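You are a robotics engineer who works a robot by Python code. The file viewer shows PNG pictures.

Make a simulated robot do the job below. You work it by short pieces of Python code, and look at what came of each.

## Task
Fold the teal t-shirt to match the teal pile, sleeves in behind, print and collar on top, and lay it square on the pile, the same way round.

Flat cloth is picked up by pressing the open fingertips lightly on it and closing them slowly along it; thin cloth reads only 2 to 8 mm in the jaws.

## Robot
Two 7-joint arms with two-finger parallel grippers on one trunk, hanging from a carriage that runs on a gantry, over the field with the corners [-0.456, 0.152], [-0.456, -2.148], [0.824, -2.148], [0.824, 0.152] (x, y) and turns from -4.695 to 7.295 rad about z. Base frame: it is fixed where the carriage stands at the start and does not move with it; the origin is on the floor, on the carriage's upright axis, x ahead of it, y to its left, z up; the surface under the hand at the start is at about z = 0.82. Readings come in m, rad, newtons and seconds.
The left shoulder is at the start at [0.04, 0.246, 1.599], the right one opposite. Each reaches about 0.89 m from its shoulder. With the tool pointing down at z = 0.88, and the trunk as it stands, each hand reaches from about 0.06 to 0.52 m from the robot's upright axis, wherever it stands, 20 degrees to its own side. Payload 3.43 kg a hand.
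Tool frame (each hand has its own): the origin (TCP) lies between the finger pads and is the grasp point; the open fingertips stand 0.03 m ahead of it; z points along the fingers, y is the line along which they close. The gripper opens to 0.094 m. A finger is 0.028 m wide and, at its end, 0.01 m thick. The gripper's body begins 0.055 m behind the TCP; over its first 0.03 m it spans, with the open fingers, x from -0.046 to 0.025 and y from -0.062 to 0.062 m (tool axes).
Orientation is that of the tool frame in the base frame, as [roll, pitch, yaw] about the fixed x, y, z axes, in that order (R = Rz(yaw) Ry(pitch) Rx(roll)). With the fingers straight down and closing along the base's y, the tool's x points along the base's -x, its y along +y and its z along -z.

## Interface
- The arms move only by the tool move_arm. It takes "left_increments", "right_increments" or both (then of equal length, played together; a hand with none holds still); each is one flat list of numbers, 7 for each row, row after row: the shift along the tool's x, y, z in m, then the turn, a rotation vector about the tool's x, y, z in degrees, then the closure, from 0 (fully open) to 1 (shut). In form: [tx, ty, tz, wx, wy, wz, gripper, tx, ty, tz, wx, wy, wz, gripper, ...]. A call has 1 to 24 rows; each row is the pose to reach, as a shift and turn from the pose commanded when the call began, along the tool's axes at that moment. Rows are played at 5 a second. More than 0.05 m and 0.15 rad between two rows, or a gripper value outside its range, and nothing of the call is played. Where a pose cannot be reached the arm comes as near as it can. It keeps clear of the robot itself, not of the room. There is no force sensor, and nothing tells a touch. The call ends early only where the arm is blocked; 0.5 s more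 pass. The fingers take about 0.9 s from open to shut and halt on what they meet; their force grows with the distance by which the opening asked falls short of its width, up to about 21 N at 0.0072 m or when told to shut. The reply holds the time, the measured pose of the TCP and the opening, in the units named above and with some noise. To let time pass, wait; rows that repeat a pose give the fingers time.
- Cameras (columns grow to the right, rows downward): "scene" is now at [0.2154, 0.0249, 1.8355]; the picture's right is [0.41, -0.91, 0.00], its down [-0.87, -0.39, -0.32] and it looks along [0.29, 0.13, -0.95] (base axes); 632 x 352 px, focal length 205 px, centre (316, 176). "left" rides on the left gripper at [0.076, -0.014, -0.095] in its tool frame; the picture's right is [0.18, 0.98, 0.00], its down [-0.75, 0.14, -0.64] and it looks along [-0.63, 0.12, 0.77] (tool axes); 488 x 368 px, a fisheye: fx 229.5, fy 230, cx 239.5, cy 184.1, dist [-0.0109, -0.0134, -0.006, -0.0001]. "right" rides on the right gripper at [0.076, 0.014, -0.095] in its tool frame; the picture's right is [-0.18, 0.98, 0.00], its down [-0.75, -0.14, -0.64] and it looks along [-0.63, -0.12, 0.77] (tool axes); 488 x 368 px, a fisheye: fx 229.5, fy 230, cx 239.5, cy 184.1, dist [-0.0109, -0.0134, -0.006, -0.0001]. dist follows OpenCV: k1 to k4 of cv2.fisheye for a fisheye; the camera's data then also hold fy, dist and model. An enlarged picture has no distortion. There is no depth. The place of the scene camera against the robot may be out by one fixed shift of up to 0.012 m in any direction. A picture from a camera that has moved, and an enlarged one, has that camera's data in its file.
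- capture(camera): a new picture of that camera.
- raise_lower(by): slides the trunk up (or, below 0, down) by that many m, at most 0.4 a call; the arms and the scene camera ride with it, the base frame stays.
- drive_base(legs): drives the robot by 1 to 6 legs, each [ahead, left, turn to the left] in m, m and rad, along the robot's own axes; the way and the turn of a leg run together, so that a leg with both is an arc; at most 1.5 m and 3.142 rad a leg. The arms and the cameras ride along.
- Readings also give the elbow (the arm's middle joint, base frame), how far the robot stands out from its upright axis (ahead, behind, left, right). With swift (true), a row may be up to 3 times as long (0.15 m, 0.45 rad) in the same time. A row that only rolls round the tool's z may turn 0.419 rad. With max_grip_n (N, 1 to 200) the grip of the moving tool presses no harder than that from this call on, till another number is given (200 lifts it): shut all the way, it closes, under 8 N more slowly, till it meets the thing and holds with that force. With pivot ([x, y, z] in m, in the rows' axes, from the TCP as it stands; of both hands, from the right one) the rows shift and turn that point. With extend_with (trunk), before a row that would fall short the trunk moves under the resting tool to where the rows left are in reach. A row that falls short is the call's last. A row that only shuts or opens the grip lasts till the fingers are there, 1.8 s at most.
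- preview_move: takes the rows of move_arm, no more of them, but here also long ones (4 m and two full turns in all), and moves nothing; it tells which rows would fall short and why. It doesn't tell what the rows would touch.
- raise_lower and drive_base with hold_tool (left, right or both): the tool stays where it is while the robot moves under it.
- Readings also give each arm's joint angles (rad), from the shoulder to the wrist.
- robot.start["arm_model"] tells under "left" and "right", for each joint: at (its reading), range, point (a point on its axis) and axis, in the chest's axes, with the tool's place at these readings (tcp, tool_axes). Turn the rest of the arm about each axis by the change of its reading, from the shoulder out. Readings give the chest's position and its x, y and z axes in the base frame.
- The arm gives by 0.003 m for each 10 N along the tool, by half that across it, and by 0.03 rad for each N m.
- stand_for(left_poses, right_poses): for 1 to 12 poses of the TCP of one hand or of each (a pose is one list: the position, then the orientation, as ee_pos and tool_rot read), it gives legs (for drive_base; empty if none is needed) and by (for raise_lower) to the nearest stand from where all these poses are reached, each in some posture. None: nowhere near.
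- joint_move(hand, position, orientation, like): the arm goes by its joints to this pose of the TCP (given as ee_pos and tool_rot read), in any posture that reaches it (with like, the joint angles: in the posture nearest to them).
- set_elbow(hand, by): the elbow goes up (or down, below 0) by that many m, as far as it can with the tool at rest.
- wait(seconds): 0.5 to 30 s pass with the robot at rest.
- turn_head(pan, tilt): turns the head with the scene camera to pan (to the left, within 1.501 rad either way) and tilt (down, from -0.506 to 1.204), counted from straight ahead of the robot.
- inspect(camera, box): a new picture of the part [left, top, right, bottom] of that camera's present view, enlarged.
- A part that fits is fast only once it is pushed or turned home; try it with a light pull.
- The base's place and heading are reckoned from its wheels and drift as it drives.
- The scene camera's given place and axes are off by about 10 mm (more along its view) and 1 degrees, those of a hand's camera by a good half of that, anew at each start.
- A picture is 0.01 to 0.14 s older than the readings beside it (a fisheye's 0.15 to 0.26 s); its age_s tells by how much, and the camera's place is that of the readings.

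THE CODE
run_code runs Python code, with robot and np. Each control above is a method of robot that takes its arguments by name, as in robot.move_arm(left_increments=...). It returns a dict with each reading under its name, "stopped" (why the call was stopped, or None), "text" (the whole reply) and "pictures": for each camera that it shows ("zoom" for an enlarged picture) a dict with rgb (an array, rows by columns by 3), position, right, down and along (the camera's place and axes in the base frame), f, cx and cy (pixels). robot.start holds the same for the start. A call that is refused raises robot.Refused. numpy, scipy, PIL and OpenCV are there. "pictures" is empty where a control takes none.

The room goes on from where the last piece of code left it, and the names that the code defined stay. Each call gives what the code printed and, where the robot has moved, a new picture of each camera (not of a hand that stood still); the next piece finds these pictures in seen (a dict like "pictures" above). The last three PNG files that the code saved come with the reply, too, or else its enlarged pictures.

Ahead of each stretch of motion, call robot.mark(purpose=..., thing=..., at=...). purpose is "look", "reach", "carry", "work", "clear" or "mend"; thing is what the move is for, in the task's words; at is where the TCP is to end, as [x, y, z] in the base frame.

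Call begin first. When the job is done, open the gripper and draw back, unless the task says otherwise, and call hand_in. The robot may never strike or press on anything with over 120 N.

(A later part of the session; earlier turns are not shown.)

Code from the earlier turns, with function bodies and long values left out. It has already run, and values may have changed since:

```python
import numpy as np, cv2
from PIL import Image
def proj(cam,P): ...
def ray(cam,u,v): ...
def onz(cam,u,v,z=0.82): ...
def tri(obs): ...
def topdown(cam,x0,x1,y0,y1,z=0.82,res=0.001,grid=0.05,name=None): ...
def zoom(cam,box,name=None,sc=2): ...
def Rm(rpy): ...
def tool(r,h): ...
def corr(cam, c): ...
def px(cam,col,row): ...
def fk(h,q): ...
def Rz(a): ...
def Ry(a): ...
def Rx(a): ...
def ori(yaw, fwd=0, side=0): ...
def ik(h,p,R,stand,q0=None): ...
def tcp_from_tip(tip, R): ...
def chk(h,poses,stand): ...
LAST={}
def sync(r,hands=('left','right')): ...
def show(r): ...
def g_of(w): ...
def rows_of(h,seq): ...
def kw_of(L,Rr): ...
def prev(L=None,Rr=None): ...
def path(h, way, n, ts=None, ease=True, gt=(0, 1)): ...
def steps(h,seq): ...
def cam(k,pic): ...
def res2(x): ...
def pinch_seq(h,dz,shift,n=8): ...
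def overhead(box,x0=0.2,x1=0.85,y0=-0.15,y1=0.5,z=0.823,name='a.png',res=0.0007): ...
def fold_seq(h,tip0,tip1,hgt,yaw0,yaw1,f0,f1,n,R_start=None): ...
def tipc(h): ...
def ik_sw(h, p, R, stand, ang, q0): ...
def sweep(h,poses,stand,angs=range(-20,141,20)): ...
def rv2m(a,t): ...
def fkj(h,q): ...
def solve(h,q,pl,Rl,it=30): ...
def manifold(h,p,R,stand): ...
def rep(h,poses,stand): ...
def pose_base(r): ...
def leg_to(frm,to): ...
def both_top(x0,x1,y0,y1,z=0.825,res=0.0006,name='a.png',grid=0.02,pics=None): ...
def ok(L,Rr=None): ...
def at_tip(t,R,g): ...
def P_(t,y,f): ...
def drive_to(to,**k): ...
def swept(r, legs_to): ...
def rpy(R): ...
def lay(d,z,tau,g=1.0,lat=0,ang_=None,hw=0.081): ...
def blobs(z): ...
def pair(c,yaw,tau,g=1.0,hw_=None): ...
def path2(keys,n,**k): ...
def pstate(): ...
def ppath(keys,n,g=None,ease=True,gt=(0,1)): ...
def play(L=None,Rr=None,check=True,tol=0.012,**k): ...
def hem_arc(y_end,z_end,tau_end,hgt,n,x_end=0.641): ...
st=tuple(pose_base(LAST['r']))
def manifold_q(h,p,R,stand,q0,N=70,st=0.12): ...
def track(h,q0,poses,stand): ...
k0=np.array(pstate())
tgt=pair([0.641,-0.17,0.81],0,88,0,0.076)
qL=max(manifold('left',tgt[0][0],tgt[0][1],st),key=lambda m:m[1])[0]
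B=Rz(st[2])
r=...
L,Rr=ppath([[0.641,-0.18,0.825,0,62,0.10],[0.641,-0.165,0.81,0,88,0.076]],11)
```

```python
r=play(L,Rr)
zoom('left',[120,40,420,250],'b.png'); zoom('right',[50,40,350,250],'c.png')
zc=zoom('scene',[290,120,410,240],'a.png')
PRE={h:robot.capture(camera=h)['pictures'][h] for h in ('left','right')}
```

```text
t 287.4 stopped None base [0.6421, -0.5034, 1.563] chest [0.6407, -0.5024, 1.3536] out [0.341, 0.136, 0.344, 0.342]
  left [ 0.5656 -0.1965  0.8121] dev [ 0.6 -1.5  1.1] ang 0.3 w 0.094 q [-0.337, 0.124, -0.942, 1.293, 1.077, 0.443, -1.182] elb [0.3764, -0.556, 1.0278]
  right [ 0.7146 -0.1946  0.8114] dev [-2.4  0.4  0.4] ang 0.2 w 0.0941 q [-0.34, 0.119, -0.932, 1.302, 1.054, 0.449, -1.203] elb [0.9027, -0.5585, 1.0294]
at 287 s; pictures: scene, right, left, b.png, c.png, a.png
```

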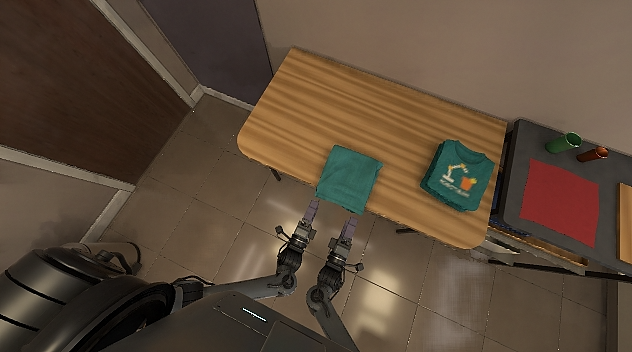

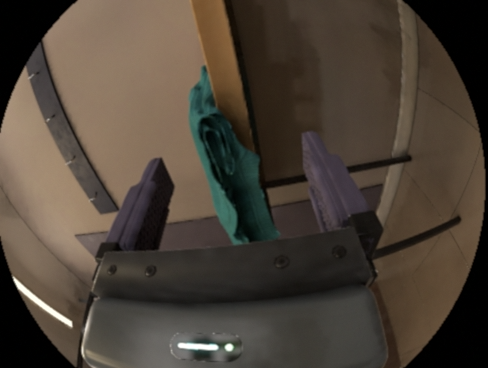

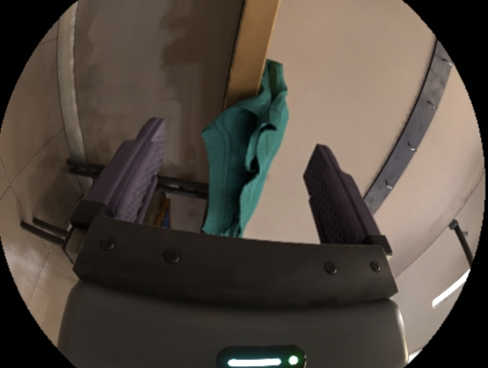

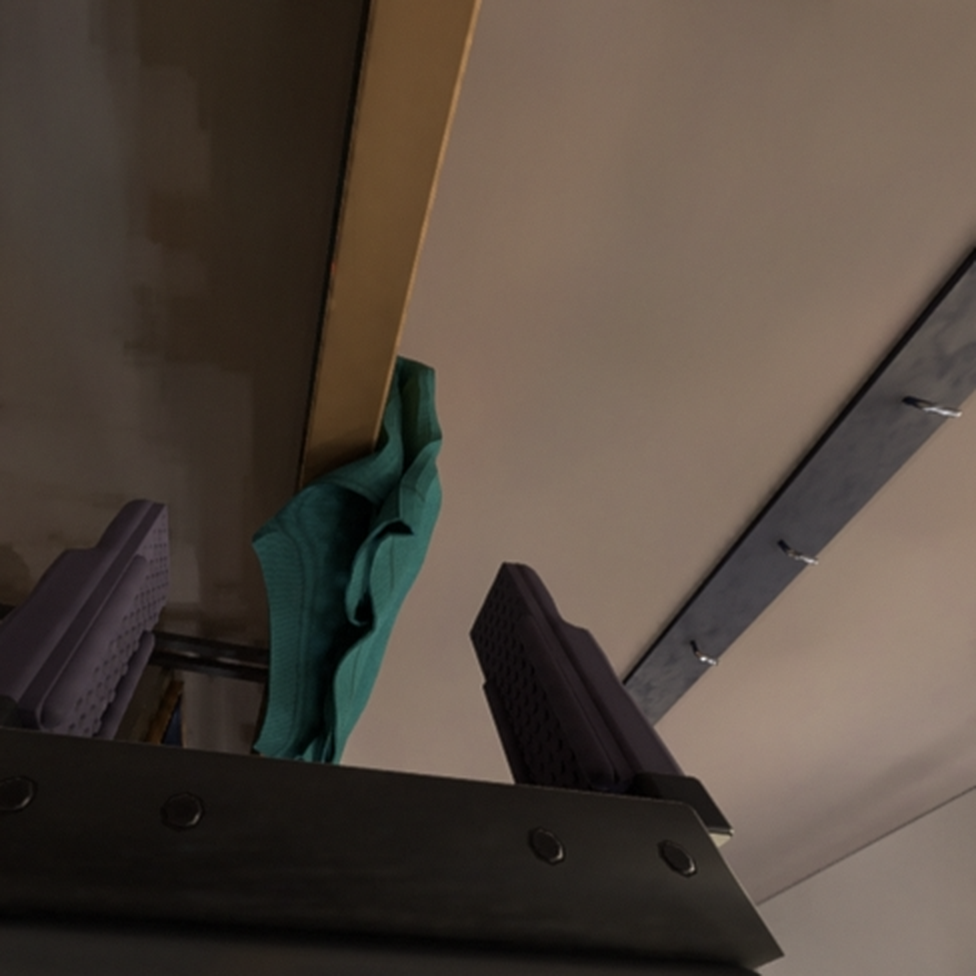

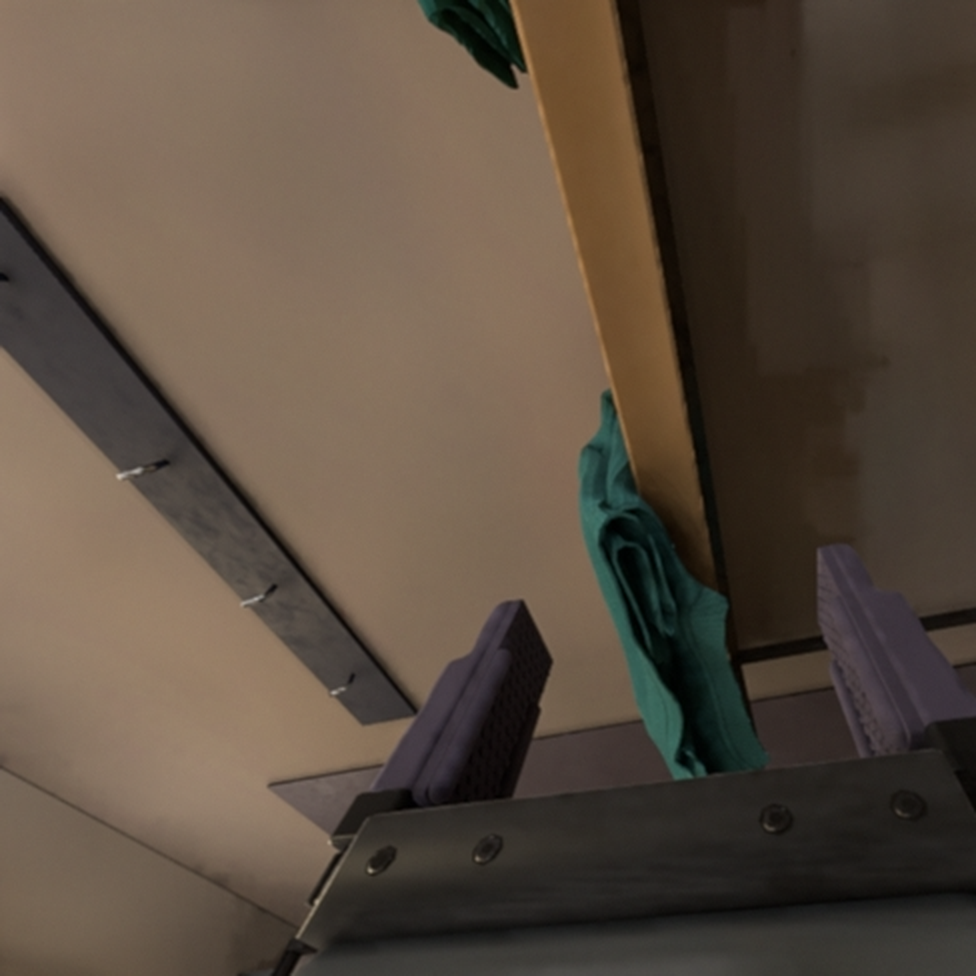

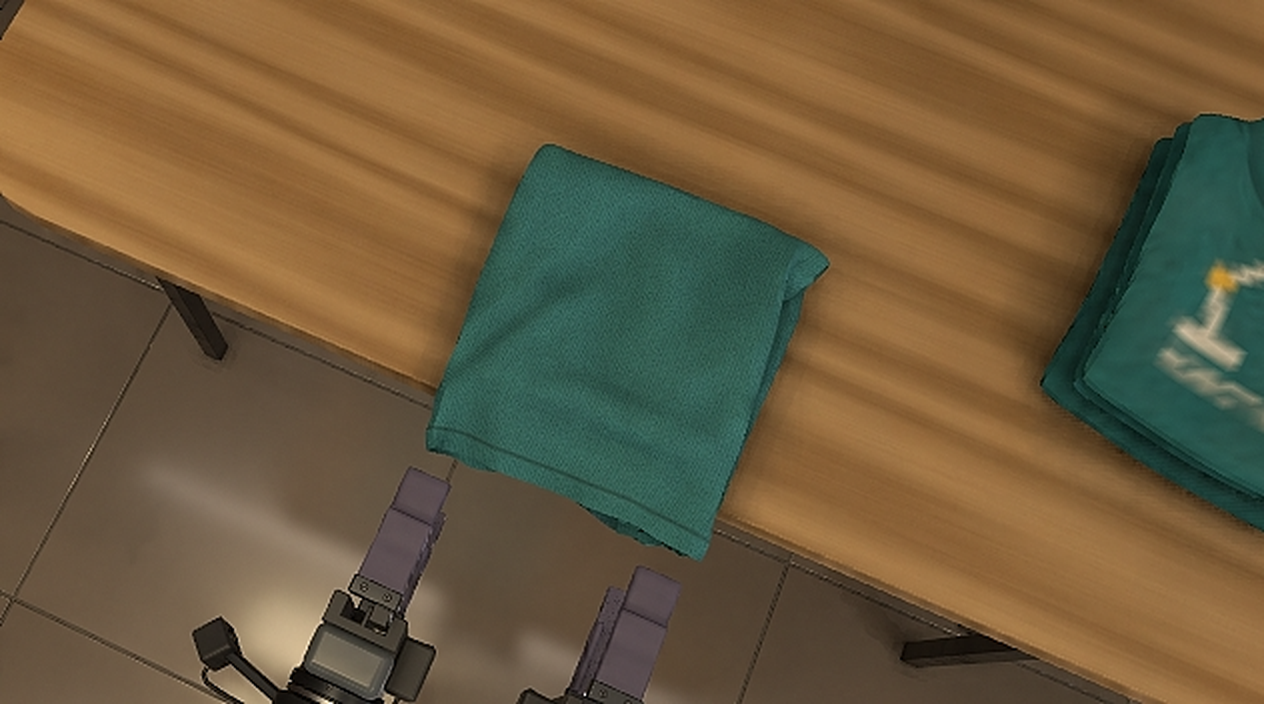

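```python
zl=zoom('left',[170,60,310,245],'a.png'); zr=zoom('right',[170,60,310,255],'b.png')
for n in ('a.png','b.png'):
    im=np.array(Image.open(n)).astype(float); im=(255*(im/255)**0.6).astype(np.uint8); Image.fromarray(im).save(n)
```

```text
at 287 s; pictures: a.png, b.png
```

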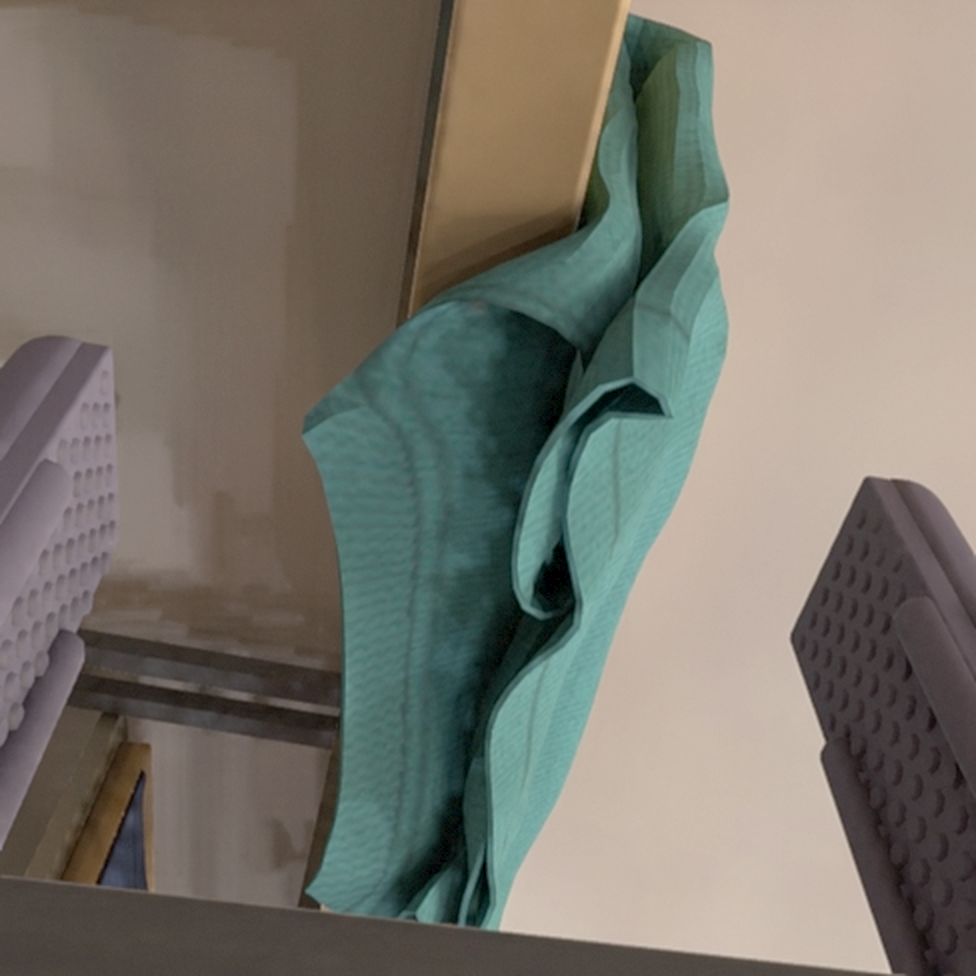

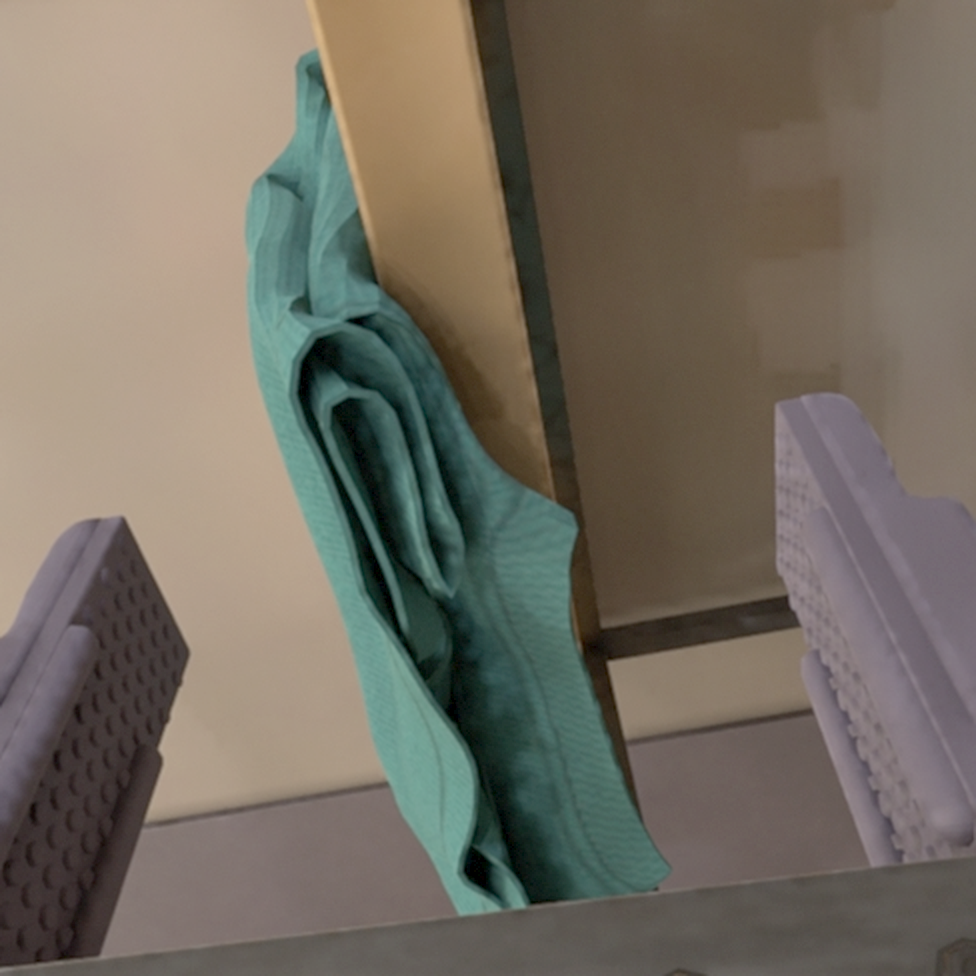

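```python
cl=cam('left',zl); cr=cam('right',zr)
print('L tip',tri([(cl,303/2,432/2),(cr,670/2,873/2)]))
print('R tip',tri([(cl,308/2,890/2),(cr,578/2,528/2)]))
def ony(c,u,v,y):
    d=ray(c,u,v); p=np.array(c['position']); return p+d*(y-p[1])/d[1]
for y in (-0.093,-0.099):
    print(y,'left cam top edge',ony(cl,630/2,5/2,y).round(4),ony(cl,582/2,220/2,y).round(4),'bottom',ony(cl,455/2,5/2,y).round(4),ony(cl,412/2,300/2,y).round(4))
    print(y,'right cam top edge',ony(cr,307/2,5/2,y).round(4),ony(cr,377/2,280/2,y).round(4),'bottom',ony(cr,470/2,5/2,y).round(4),ony(cr,545/2,450/2,y).round(4))
for nm,c,u,v,y in [('L shoulder corner',cl,480,303,-0.118),('L shoulder mid',cl,400,335,-0.115),('L hem corner',cl,668,415,-0.135),('L hem fold',cl,632,380,-0.133),('R shoulder corner',cr,378,312,-0.118),('R shoulder mid',cr,465,425,-0.12),('R hem',cr,310,335,-0.135)]:
    print(nm,ony(c,u/2,v/2,y).round(3))
# table edge from the scene camera and top views
zc=zoom('scene',[290,120,410,240]); topdown(cam('scene',zc),0.5,0.8,-0.2,0.14,z=0.822,res=0.0004,name='a.png',grid=0.02)
print(cl['position'],cr['position'])
```

```text
L tip (array([ 0.5782, -0.1294,  0.7809]), [array([1.6, 0.2]), array([ 1. , -0.1])])
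R tip (array([ 0.6908, -0.1337,  0.7913]), [array([-0.6, -0.1]), array([-0.7,  0.1])])
-0.093 left cam top edge [ 0.5154 -0.093   0.8198] [ 0.5479 -0.093   0.8205] bottom [ 0.5207 -0.093   0.7934] [ 0.5678 -0.093   0.7937]
-0.093 right cam top edge [ 0.7752 -0.093   0.8208] [ 0.7286 -0.093   0.821 ] bottom [ 0.77   -0.093   0.7943] [ 0.685  -0.093   0.7946]
-0.099 left cam top edge [ 0.5146 -0.099   0.8191] [ 0.5461 -0.099   0.8198] bottom [ 0.5197 -0.099   0.7935] [ 0.5654 -0.099   0.7938]
-0.099 right cam top edge [ 0.7758 -0.099   0.82  ] [ 0.7307 -0.099   0.8202] bottom [ 0.7708 -0.099   0.7943] [ 0.6884 -0.099   0.7946]
L shoulder corner [ 0.556 -0.118  0.805]
L shoulder mid [ 0.565 -0.115  0.793]
L hem corner [ 0.561 -0.135  0.836]
L hem fold [ 0.557 -0.133  0.829]
R shoulder corner [ 0.732 -0.118  0.819]
R shoulder mid [ 0.709 -0.12   0.808]
R hem [ 0.737 -0.135  0.828]
[ 0.49   -0.286   0.7977] [ 0.7969 -0.2908  0.7946]
at 287 s; pictures: a.png
```

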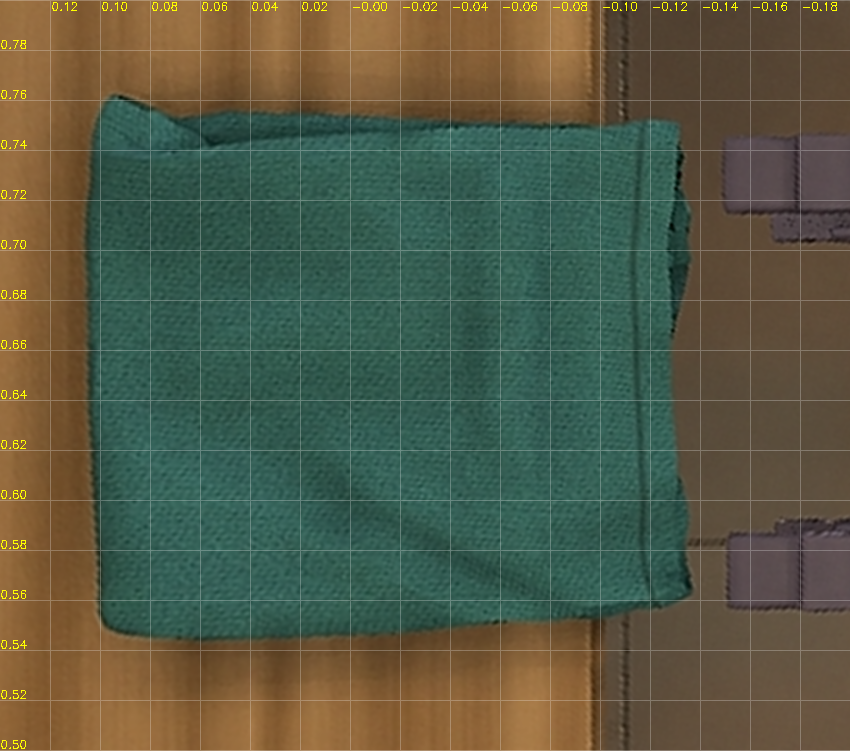

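```python
zc=zoom('scene',[295,170,375,230],'a.png'); cs=cam('scene',zc)
from PIL import ImageDraw
im=Image.open('a.png'); d=ImageDraw.Draw(im); r=LAST['r']
for h in('left','right'):
    p,R=tool(r,h)
    for sx in(-1,1):
        for yy in(0.047,0.057,-0.047,-0.057):
            u,v=proj(cs,p+R@[sx*0.014,yy,0.03])*2; d.ellipse([u-2,v-2,u+2,v+2],fill='red')
for x in np.arange(0.5,0.85,0.02):
    u,v=proj(cs,np.array([x,-0.099,0.8195]))*2; d.ellipse([u-2,v-2,u+2,v+2],fill='yellow')
im.save('a.png'); print(cs['position'])
```

```text
[ 0.6252 -0.2853  1.5918]
at 287 s; pictures: a.png
```

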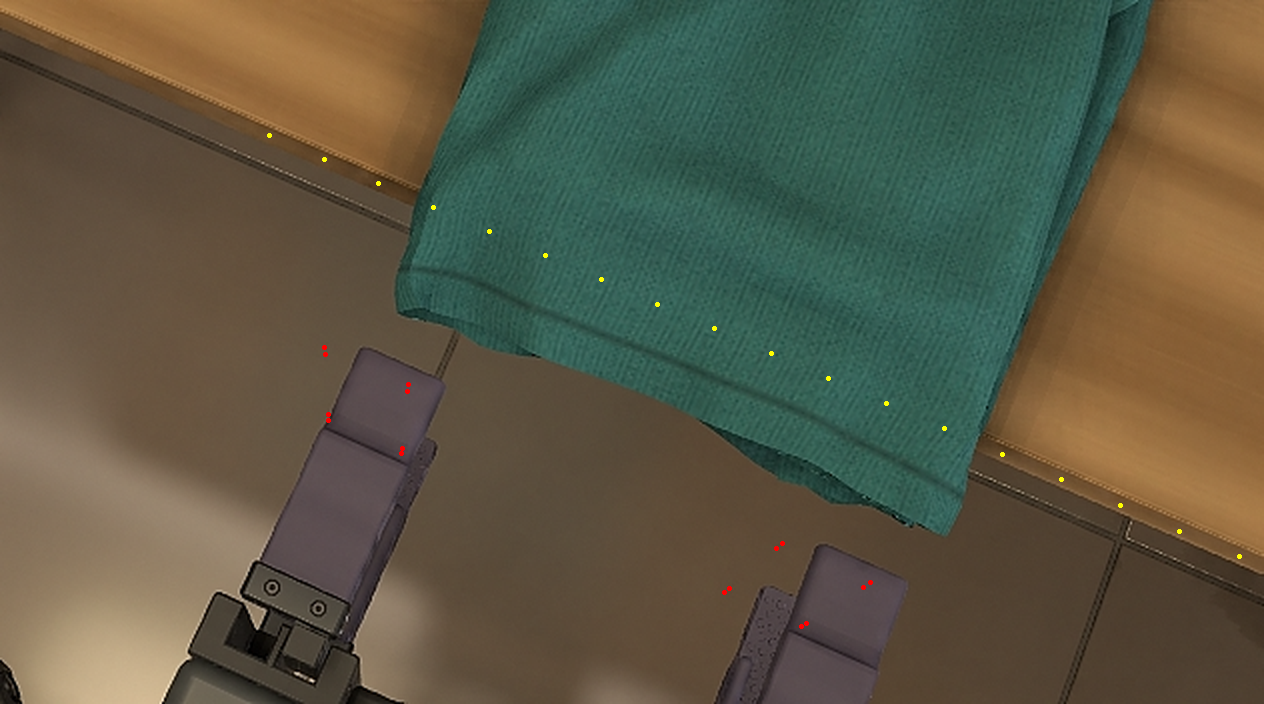

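```python
def jaw(Py,Pz,w,tau,cx=0.641,hw_=0.079):
    a=np.radians(tau-90); c=[cx,Py-np.sin(a)*w/2,Pz+np.cos(a)*w/2]
    return pair(c,0,tau,g_of(w) if w<0.0935 else 0.0,hw_)
keys=[(-0.16,0.765,0.094,92),(-0.15,0.766,0.094,96),(-0.135,0.768,0.094,99),(-0.12,0.771,0.094,100),(-0.11,0.773,0.094,100),(-0.107,0.775,0.094,100)]
L=[jaw(*k)[0] for k in keys]; Rr=[jaw(*k)[1] for k in keys]
print(steps('left',L)); prev(L,Rr)
robot.mark(purpose='reach',thing='teal t-shirt (clamp shoulders and hem)',at=[0.641,-0.137,0.823])
r=play(L,Rr)
zl=zoom('left',[130,30,340,245],'a.png'); zr=zoom('right',[140,30,350,255],'b.png')
for n in ('a.png','b.png'):
    im=np.array(Image.open(n)).astype(float); im=(255*(im/255)**0.6).astype(np.uint8); Image.fromarray(im).save(n)
```

```text
(np.float64(0.014469189043182697), 0.06981317007977329)
every row is in reach
t 289.2 stopped None base [0.6421, -0.5034, 1.563] chest [0.6407, -0.5025, 1.3535] out [0.398, 0.099, 0.316, 0.316]
  left [ 0.5625 -0.1463  0.8175] dev [ 0.5 -1.6  1.4] ang 0.5 w 0.094 q [-0.23, -0.007, -0.791, 1.049, 1.056, 0.724, -1.091] elb [0.4159, -0.5214, 1.0199]
  right [ 0.7185 -0.1454  0.8166] dev [-1.5 -0.7  0.5] ang 0.3 w 0.0941 q [-0.209, -0.009, -0.822, 1.026, 1.086, 0.707, -1.068] elb [0.8639, -0.5101, 1.0175]
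at 289 s; pictures: scene, right, left, a.png, b.png
```

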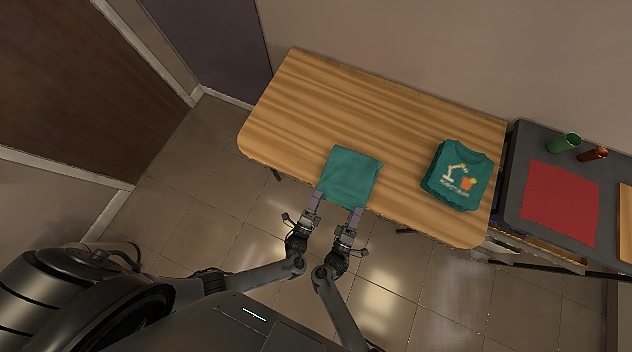

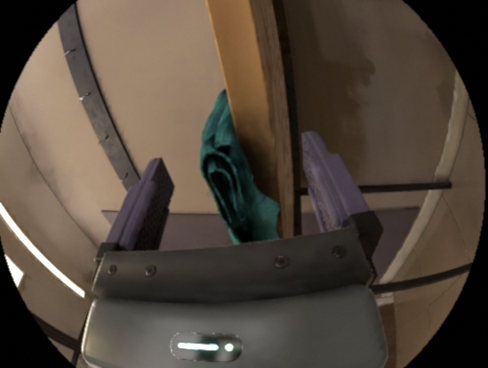

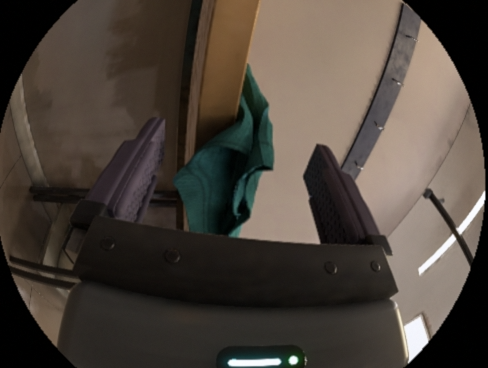

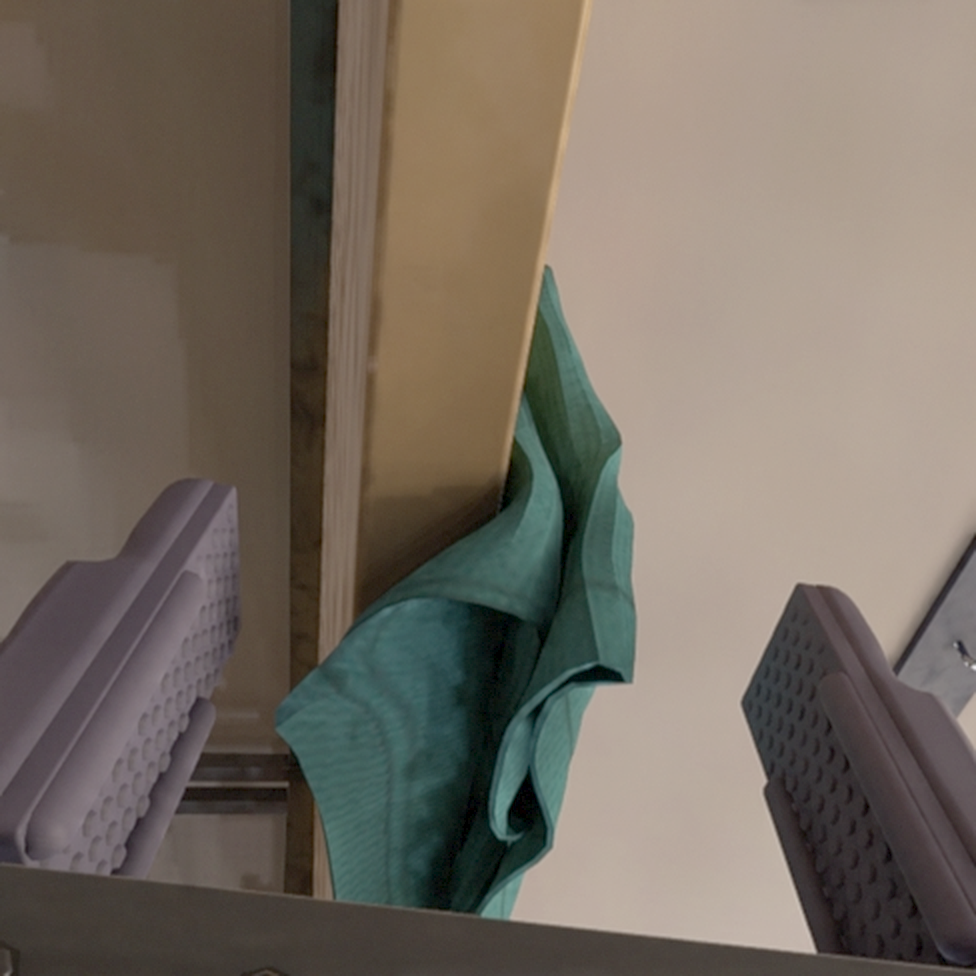

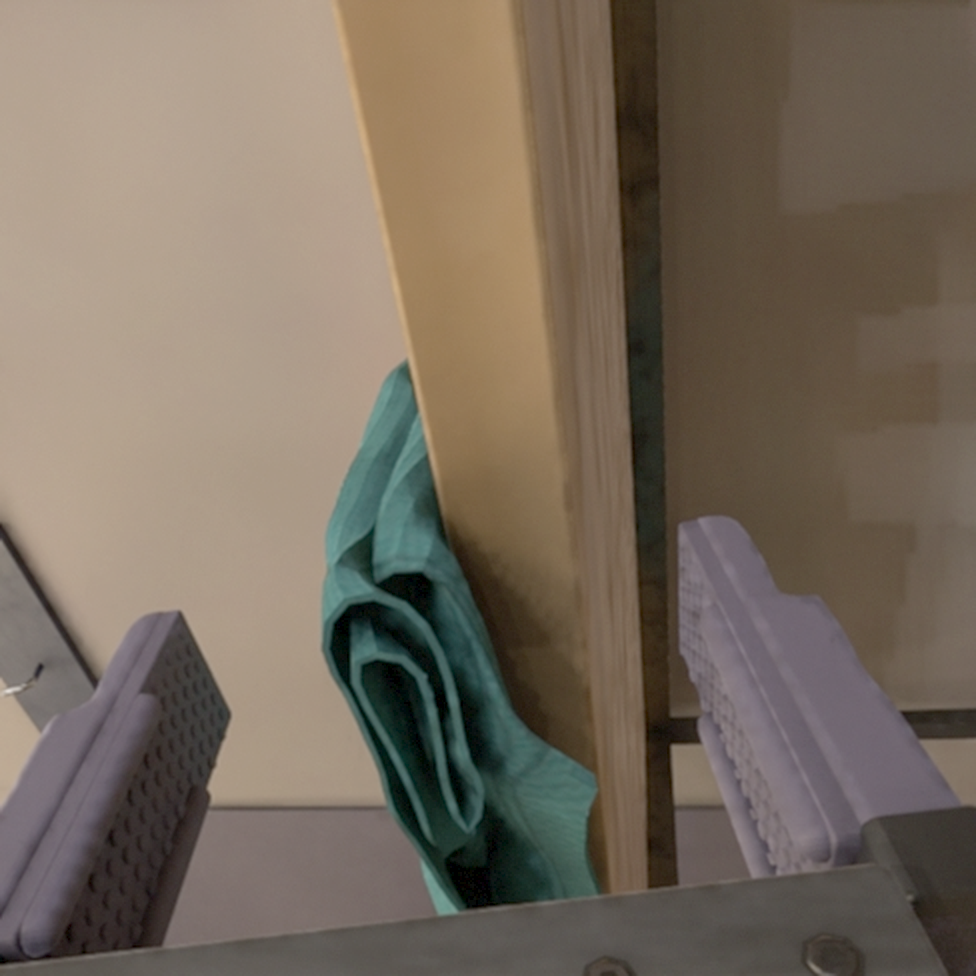

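```python
keys=[(-0.107,0.782,0.085,100),(-0.109,0.789,0.076,100),(-0.112,0.796,0.067,99),(-0.115,0.803,0.058,98),(-0.117,0.809,0.05,96),(-0.117,0.814,0.044,94),(-0.114,0.818,0.044,92),(-0.11,0.8195,0.044,90),(-0.106,0.8195,0.044,90)]
L=[jaw(*k)[0] for k in keys]; Rr=[jaw(*k)[1] for k in keys]
r=play(L,Rr)
zl=zoom('left',[150,50,330,245],'a.png'); zr=zoom('right',[140,50,320,255],'b.png')
for n in ('a.png','b.png'):
    im=np.array(Image.open(n)).astype(float); im=(255*(im/255)**0.6).astype(np.uint8); Image.fromarray(im).save(n)
zc=zoom('scene',[295,170,375,230],'c.png')
```

```text
t 291.6 stopped None base [0.6421, -0.5034, 1.563] chest [0.6407, -0.5027, 1.3535] out [0.397, 0.113, 0.35, 0.351]
  left [ 0.5611 -0.1373  0.8407] dev [-0.9 -1.3 -0.8] ang 0.4 w 0.0438 q [-0.272, 0.141, -0.888, 1.386, 0.981, 0.38, -1.258] elb [0.3705, -0.5316, 1.0233]
  right [ 0.7187 -0.1361  0.842 ] dev [-1.3 -0.1  0.5] ang 0.2 w 0.0445 q [-0.251, 0.147, -0.927, 1.379, 1.009, 0.356, -1.253] elb [0.9117, -0.5278, 1.0229]
at 292 s; pictures: scene, right, left, a.png, b.png, c.png
```

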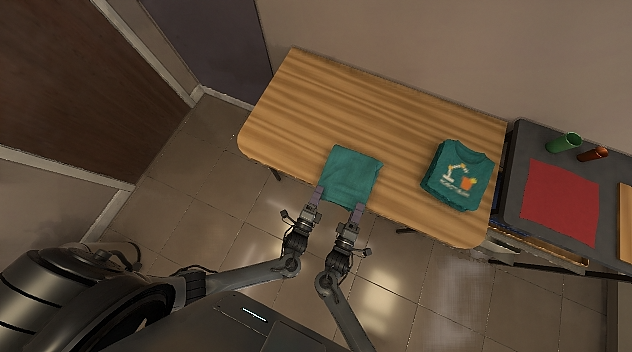

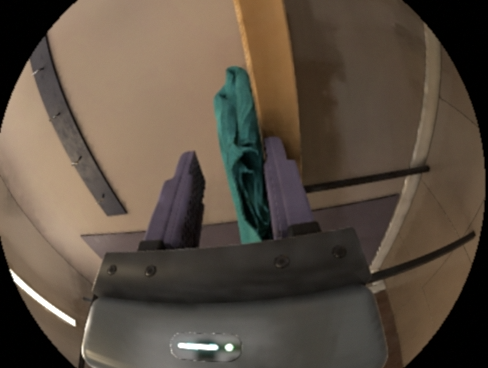

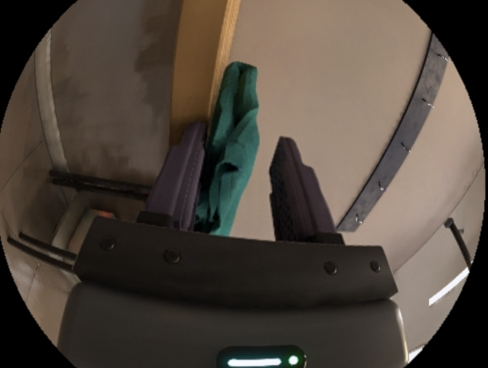

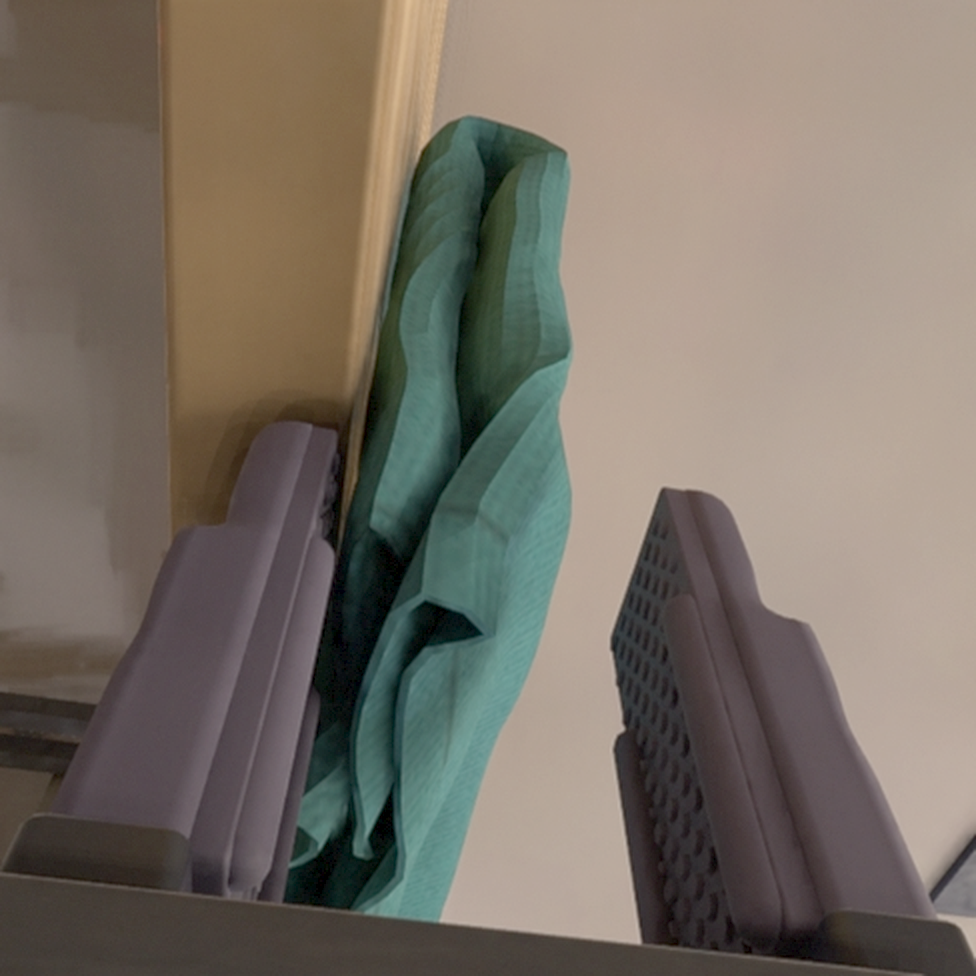

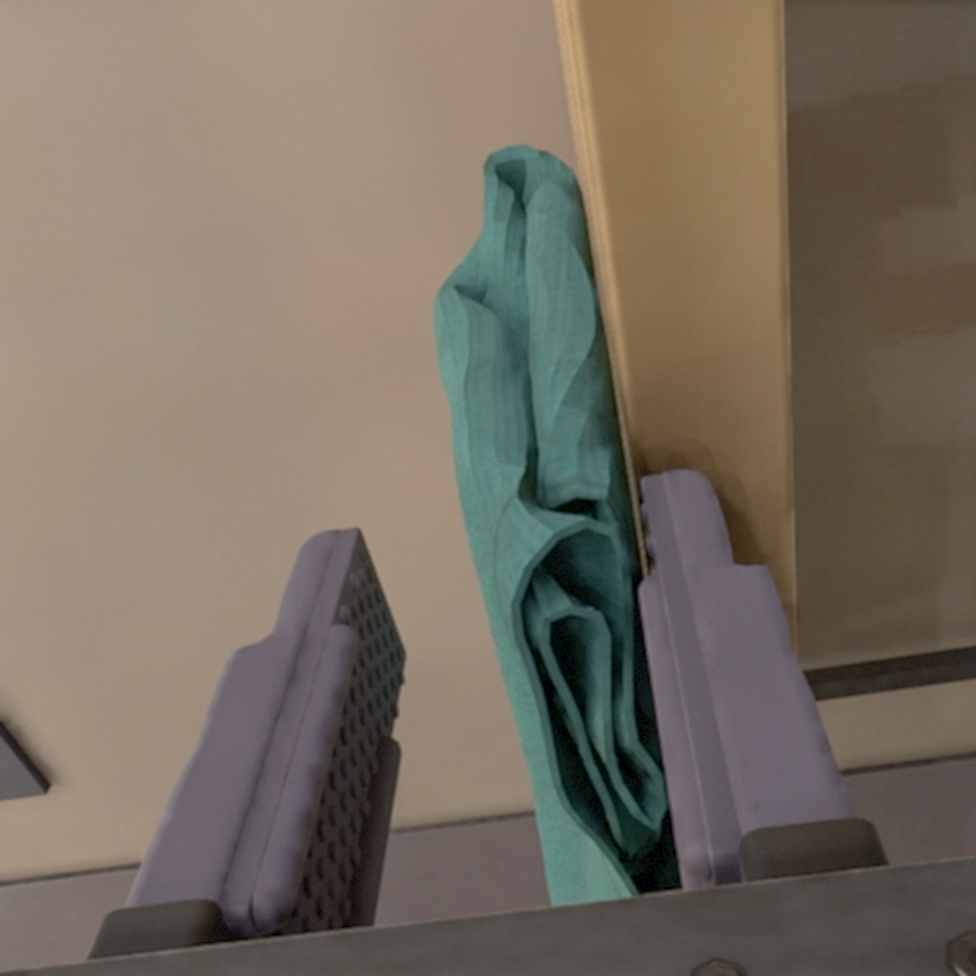

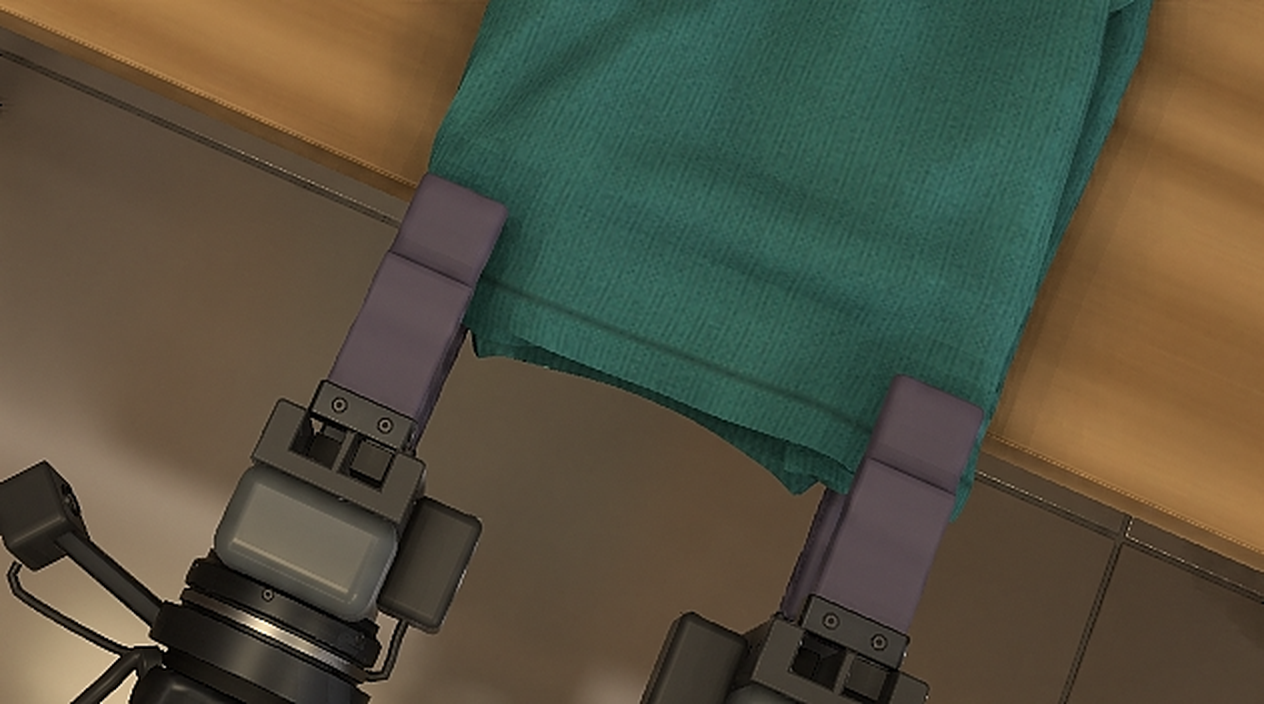

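```python
def jc(cy,cz,g,tau=90): return pair([0.641,cy,cz],0,tau,g,0.079)
seq=[jc(-0.106,0.8385,g_of(0.034)),jc(-0.106,0.834,g_of(0.024)),jc(-0.106,0.830,g_of(0.012)),jc(-0.106,0.8265,1.0),jc(-0.106,0.826,1.0),jc(-0.106,0.826,1.0)]
r=play([s_[0] for s_ in seq],[s_[1] for s_ in seq])
seq=[jc(-0.111,0.826,1.0),jc(-0.119,0.826,1.0),jc(-0.126,0.826,1.0)]
r=play([s_[0] for s_ in seq],[s_[1] for s_ in seq])
zc=zoom('scene',[295,140,395,230],'c.png')
zl=zoom('left',[150,50,330,245],'a.png'); zr=zoom('right',[140,50,320,255],'b.png')
for n in ('a.png','b.png'):
    im=np.array(Image.open(n)).astype(float); im=(255*(im/255)**0.6).astype(np.uint8); Image.fromarray(im).save(n)
```

```text
t 293.2 stopped None base [0.6421, -0.5034, 1.563] chest [0.6407, -0.5026, 1.3535] out [0.396, 0.109, 0.341, 0.342]
  left [ 0.5616 -0.137   0.8252] dev [-0.4 -1.  -0.8] ang 0.3 w 0.0075 q [-0.26, 0.112, -0.874, 1.307, 0.979, 0.414, -1.232] elb [0.3807, -0.5292, 1.0213]
  right [ 0.7183 -0.1372  0.8259] dev [-1.7 -1.2 -0.1] ang 0.1 w 0.0079 q [-0.243, 0.117, -0.909, 1.3, 1.005, 0.393, -1.216] elb [0.9005, -0.5294, 1.0184]
t 294.3 stopped None base [0.6421, -0.5034, 1.563] chest [0.6407, -0.5024, 1.3535] out [0.377, 0.122, 0.345, 0.345]
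  left [ 0.5619 -0.1566  0.827 ] dev [-0.1 -0.6  1. ] ang 0.3 w 0.0075 q [-0.298, 0.124, -0.887, 1.335, 1.0, 0.431, -1.237] elb [0.3746, -0.5455, 1.0243]
  right [ 0.7181 -0.1563  0.8272] dev [-1.9 -0.3  1.2] ang 0.1 w 0.0079 q [-0.279, 0.126, -0.922, 1.323, 1.026, 0.412, -1.22] elb [0.9053, -0.5378, 1.0239]
at 294 s; pictures: scene, right, left, c.png, a.png, b.png
```

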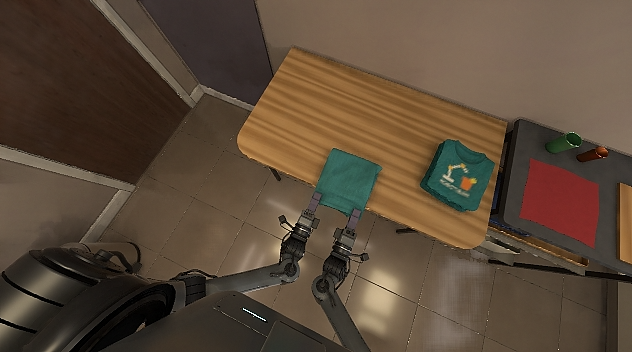

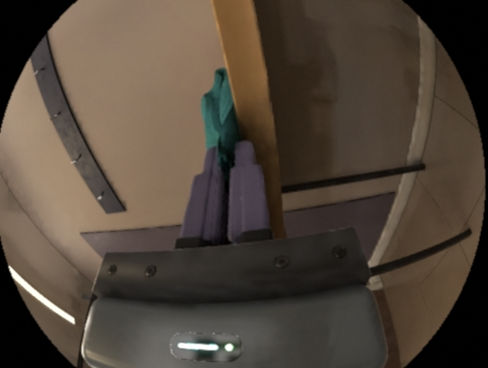

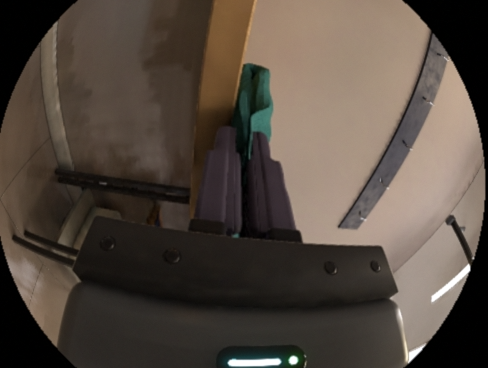

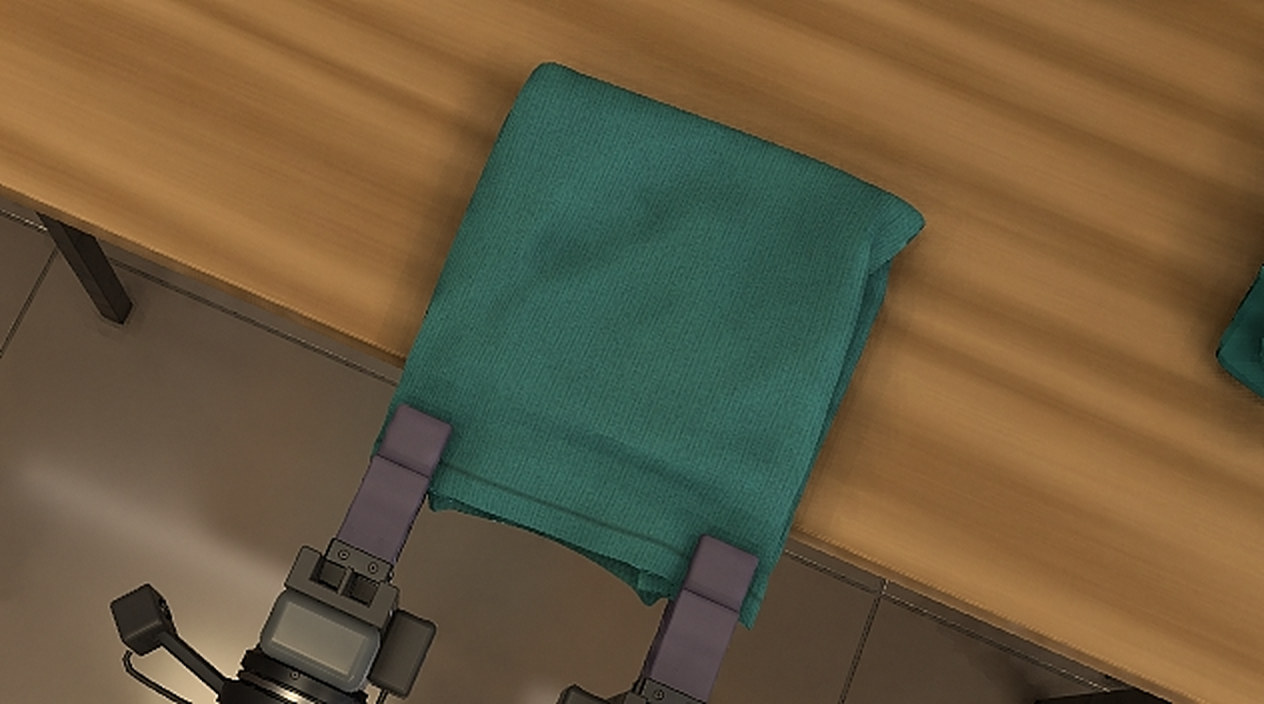

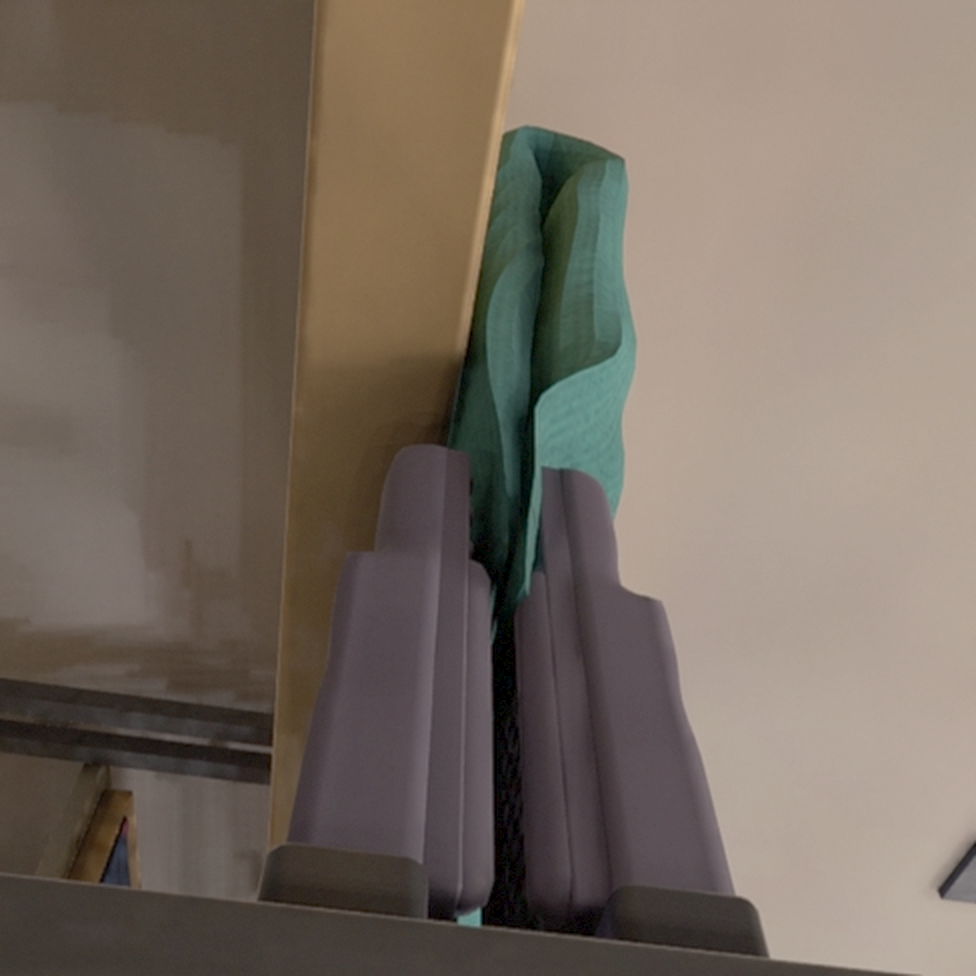

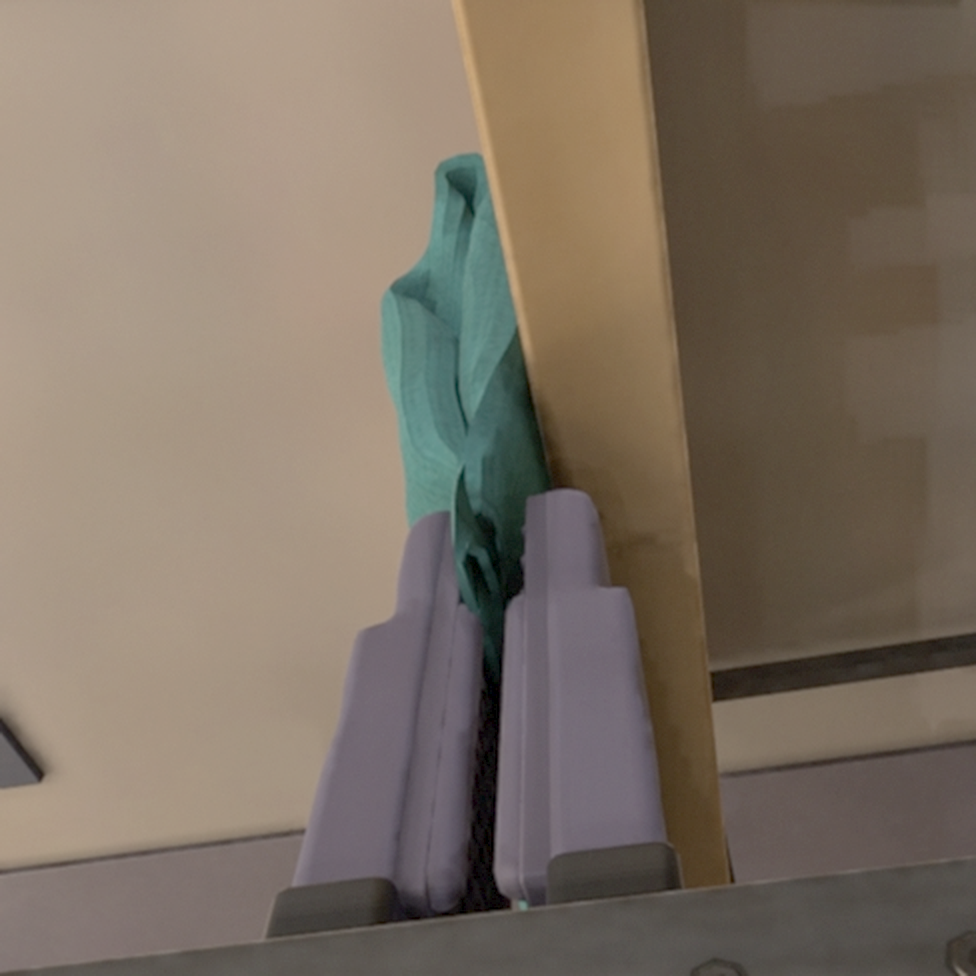

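```python
seq=[jc(-0.126,0.827,g_of(0.022)),jc(-0.126,0.831,g_of(0.032)),jc(-0.126,0.834,g_of(0.032)),jc(-0.121,0.8345,g_of(0.032)),jc(-0.113,0.835,g_of(0.032)),jc(-0.106,0.835,g_of(0.032))]
r=play([s_[0] for s_ in seq],[s_[1] for s_ in seq])
zl=zoom('left',[150,50,330,245],'a.png'); zr=zoom('right',[140,50,320,255],'b.png')
for n in ('a.png','b.png'):
    im=np.array(Image.open(n)).astype(float); im=(255*(im/255)**0.6).astype(np.uint8); Image.fromarray(im).save(n)
zc=zoom('scene',[295,140,395,230],'c.png')
```

```text
t 296.0 stopped None base [0.6421, -0.5034, 1.563] chest [0.6408, -0.5027, 1.3535] out [0.397, 0.112, 0.345, 0.347]
  left [ 0.5628 -0.1376  0.8335] dev [ 0.8 -1.6 -1.5] ang 0.3 w 0.0315 q [-0.269, 0.127, -0.88, 1.353, 0.977, 0.398, -1.248] elb [0.3764, -0.5331, 1.0212]
  right [ 0.7193 -0.1362  0.8357] dev [-0.7 -0.2  0.7] ang 0.1 w 0.0321 q [-0.248, 0.133, -0.915, 1.346, 1.004, 0.372, -1.241] elb [0.9099, -0.5279, 1.0216]
at 296 s; pictures: scene, right, left, a.png, b.png, c.png
```

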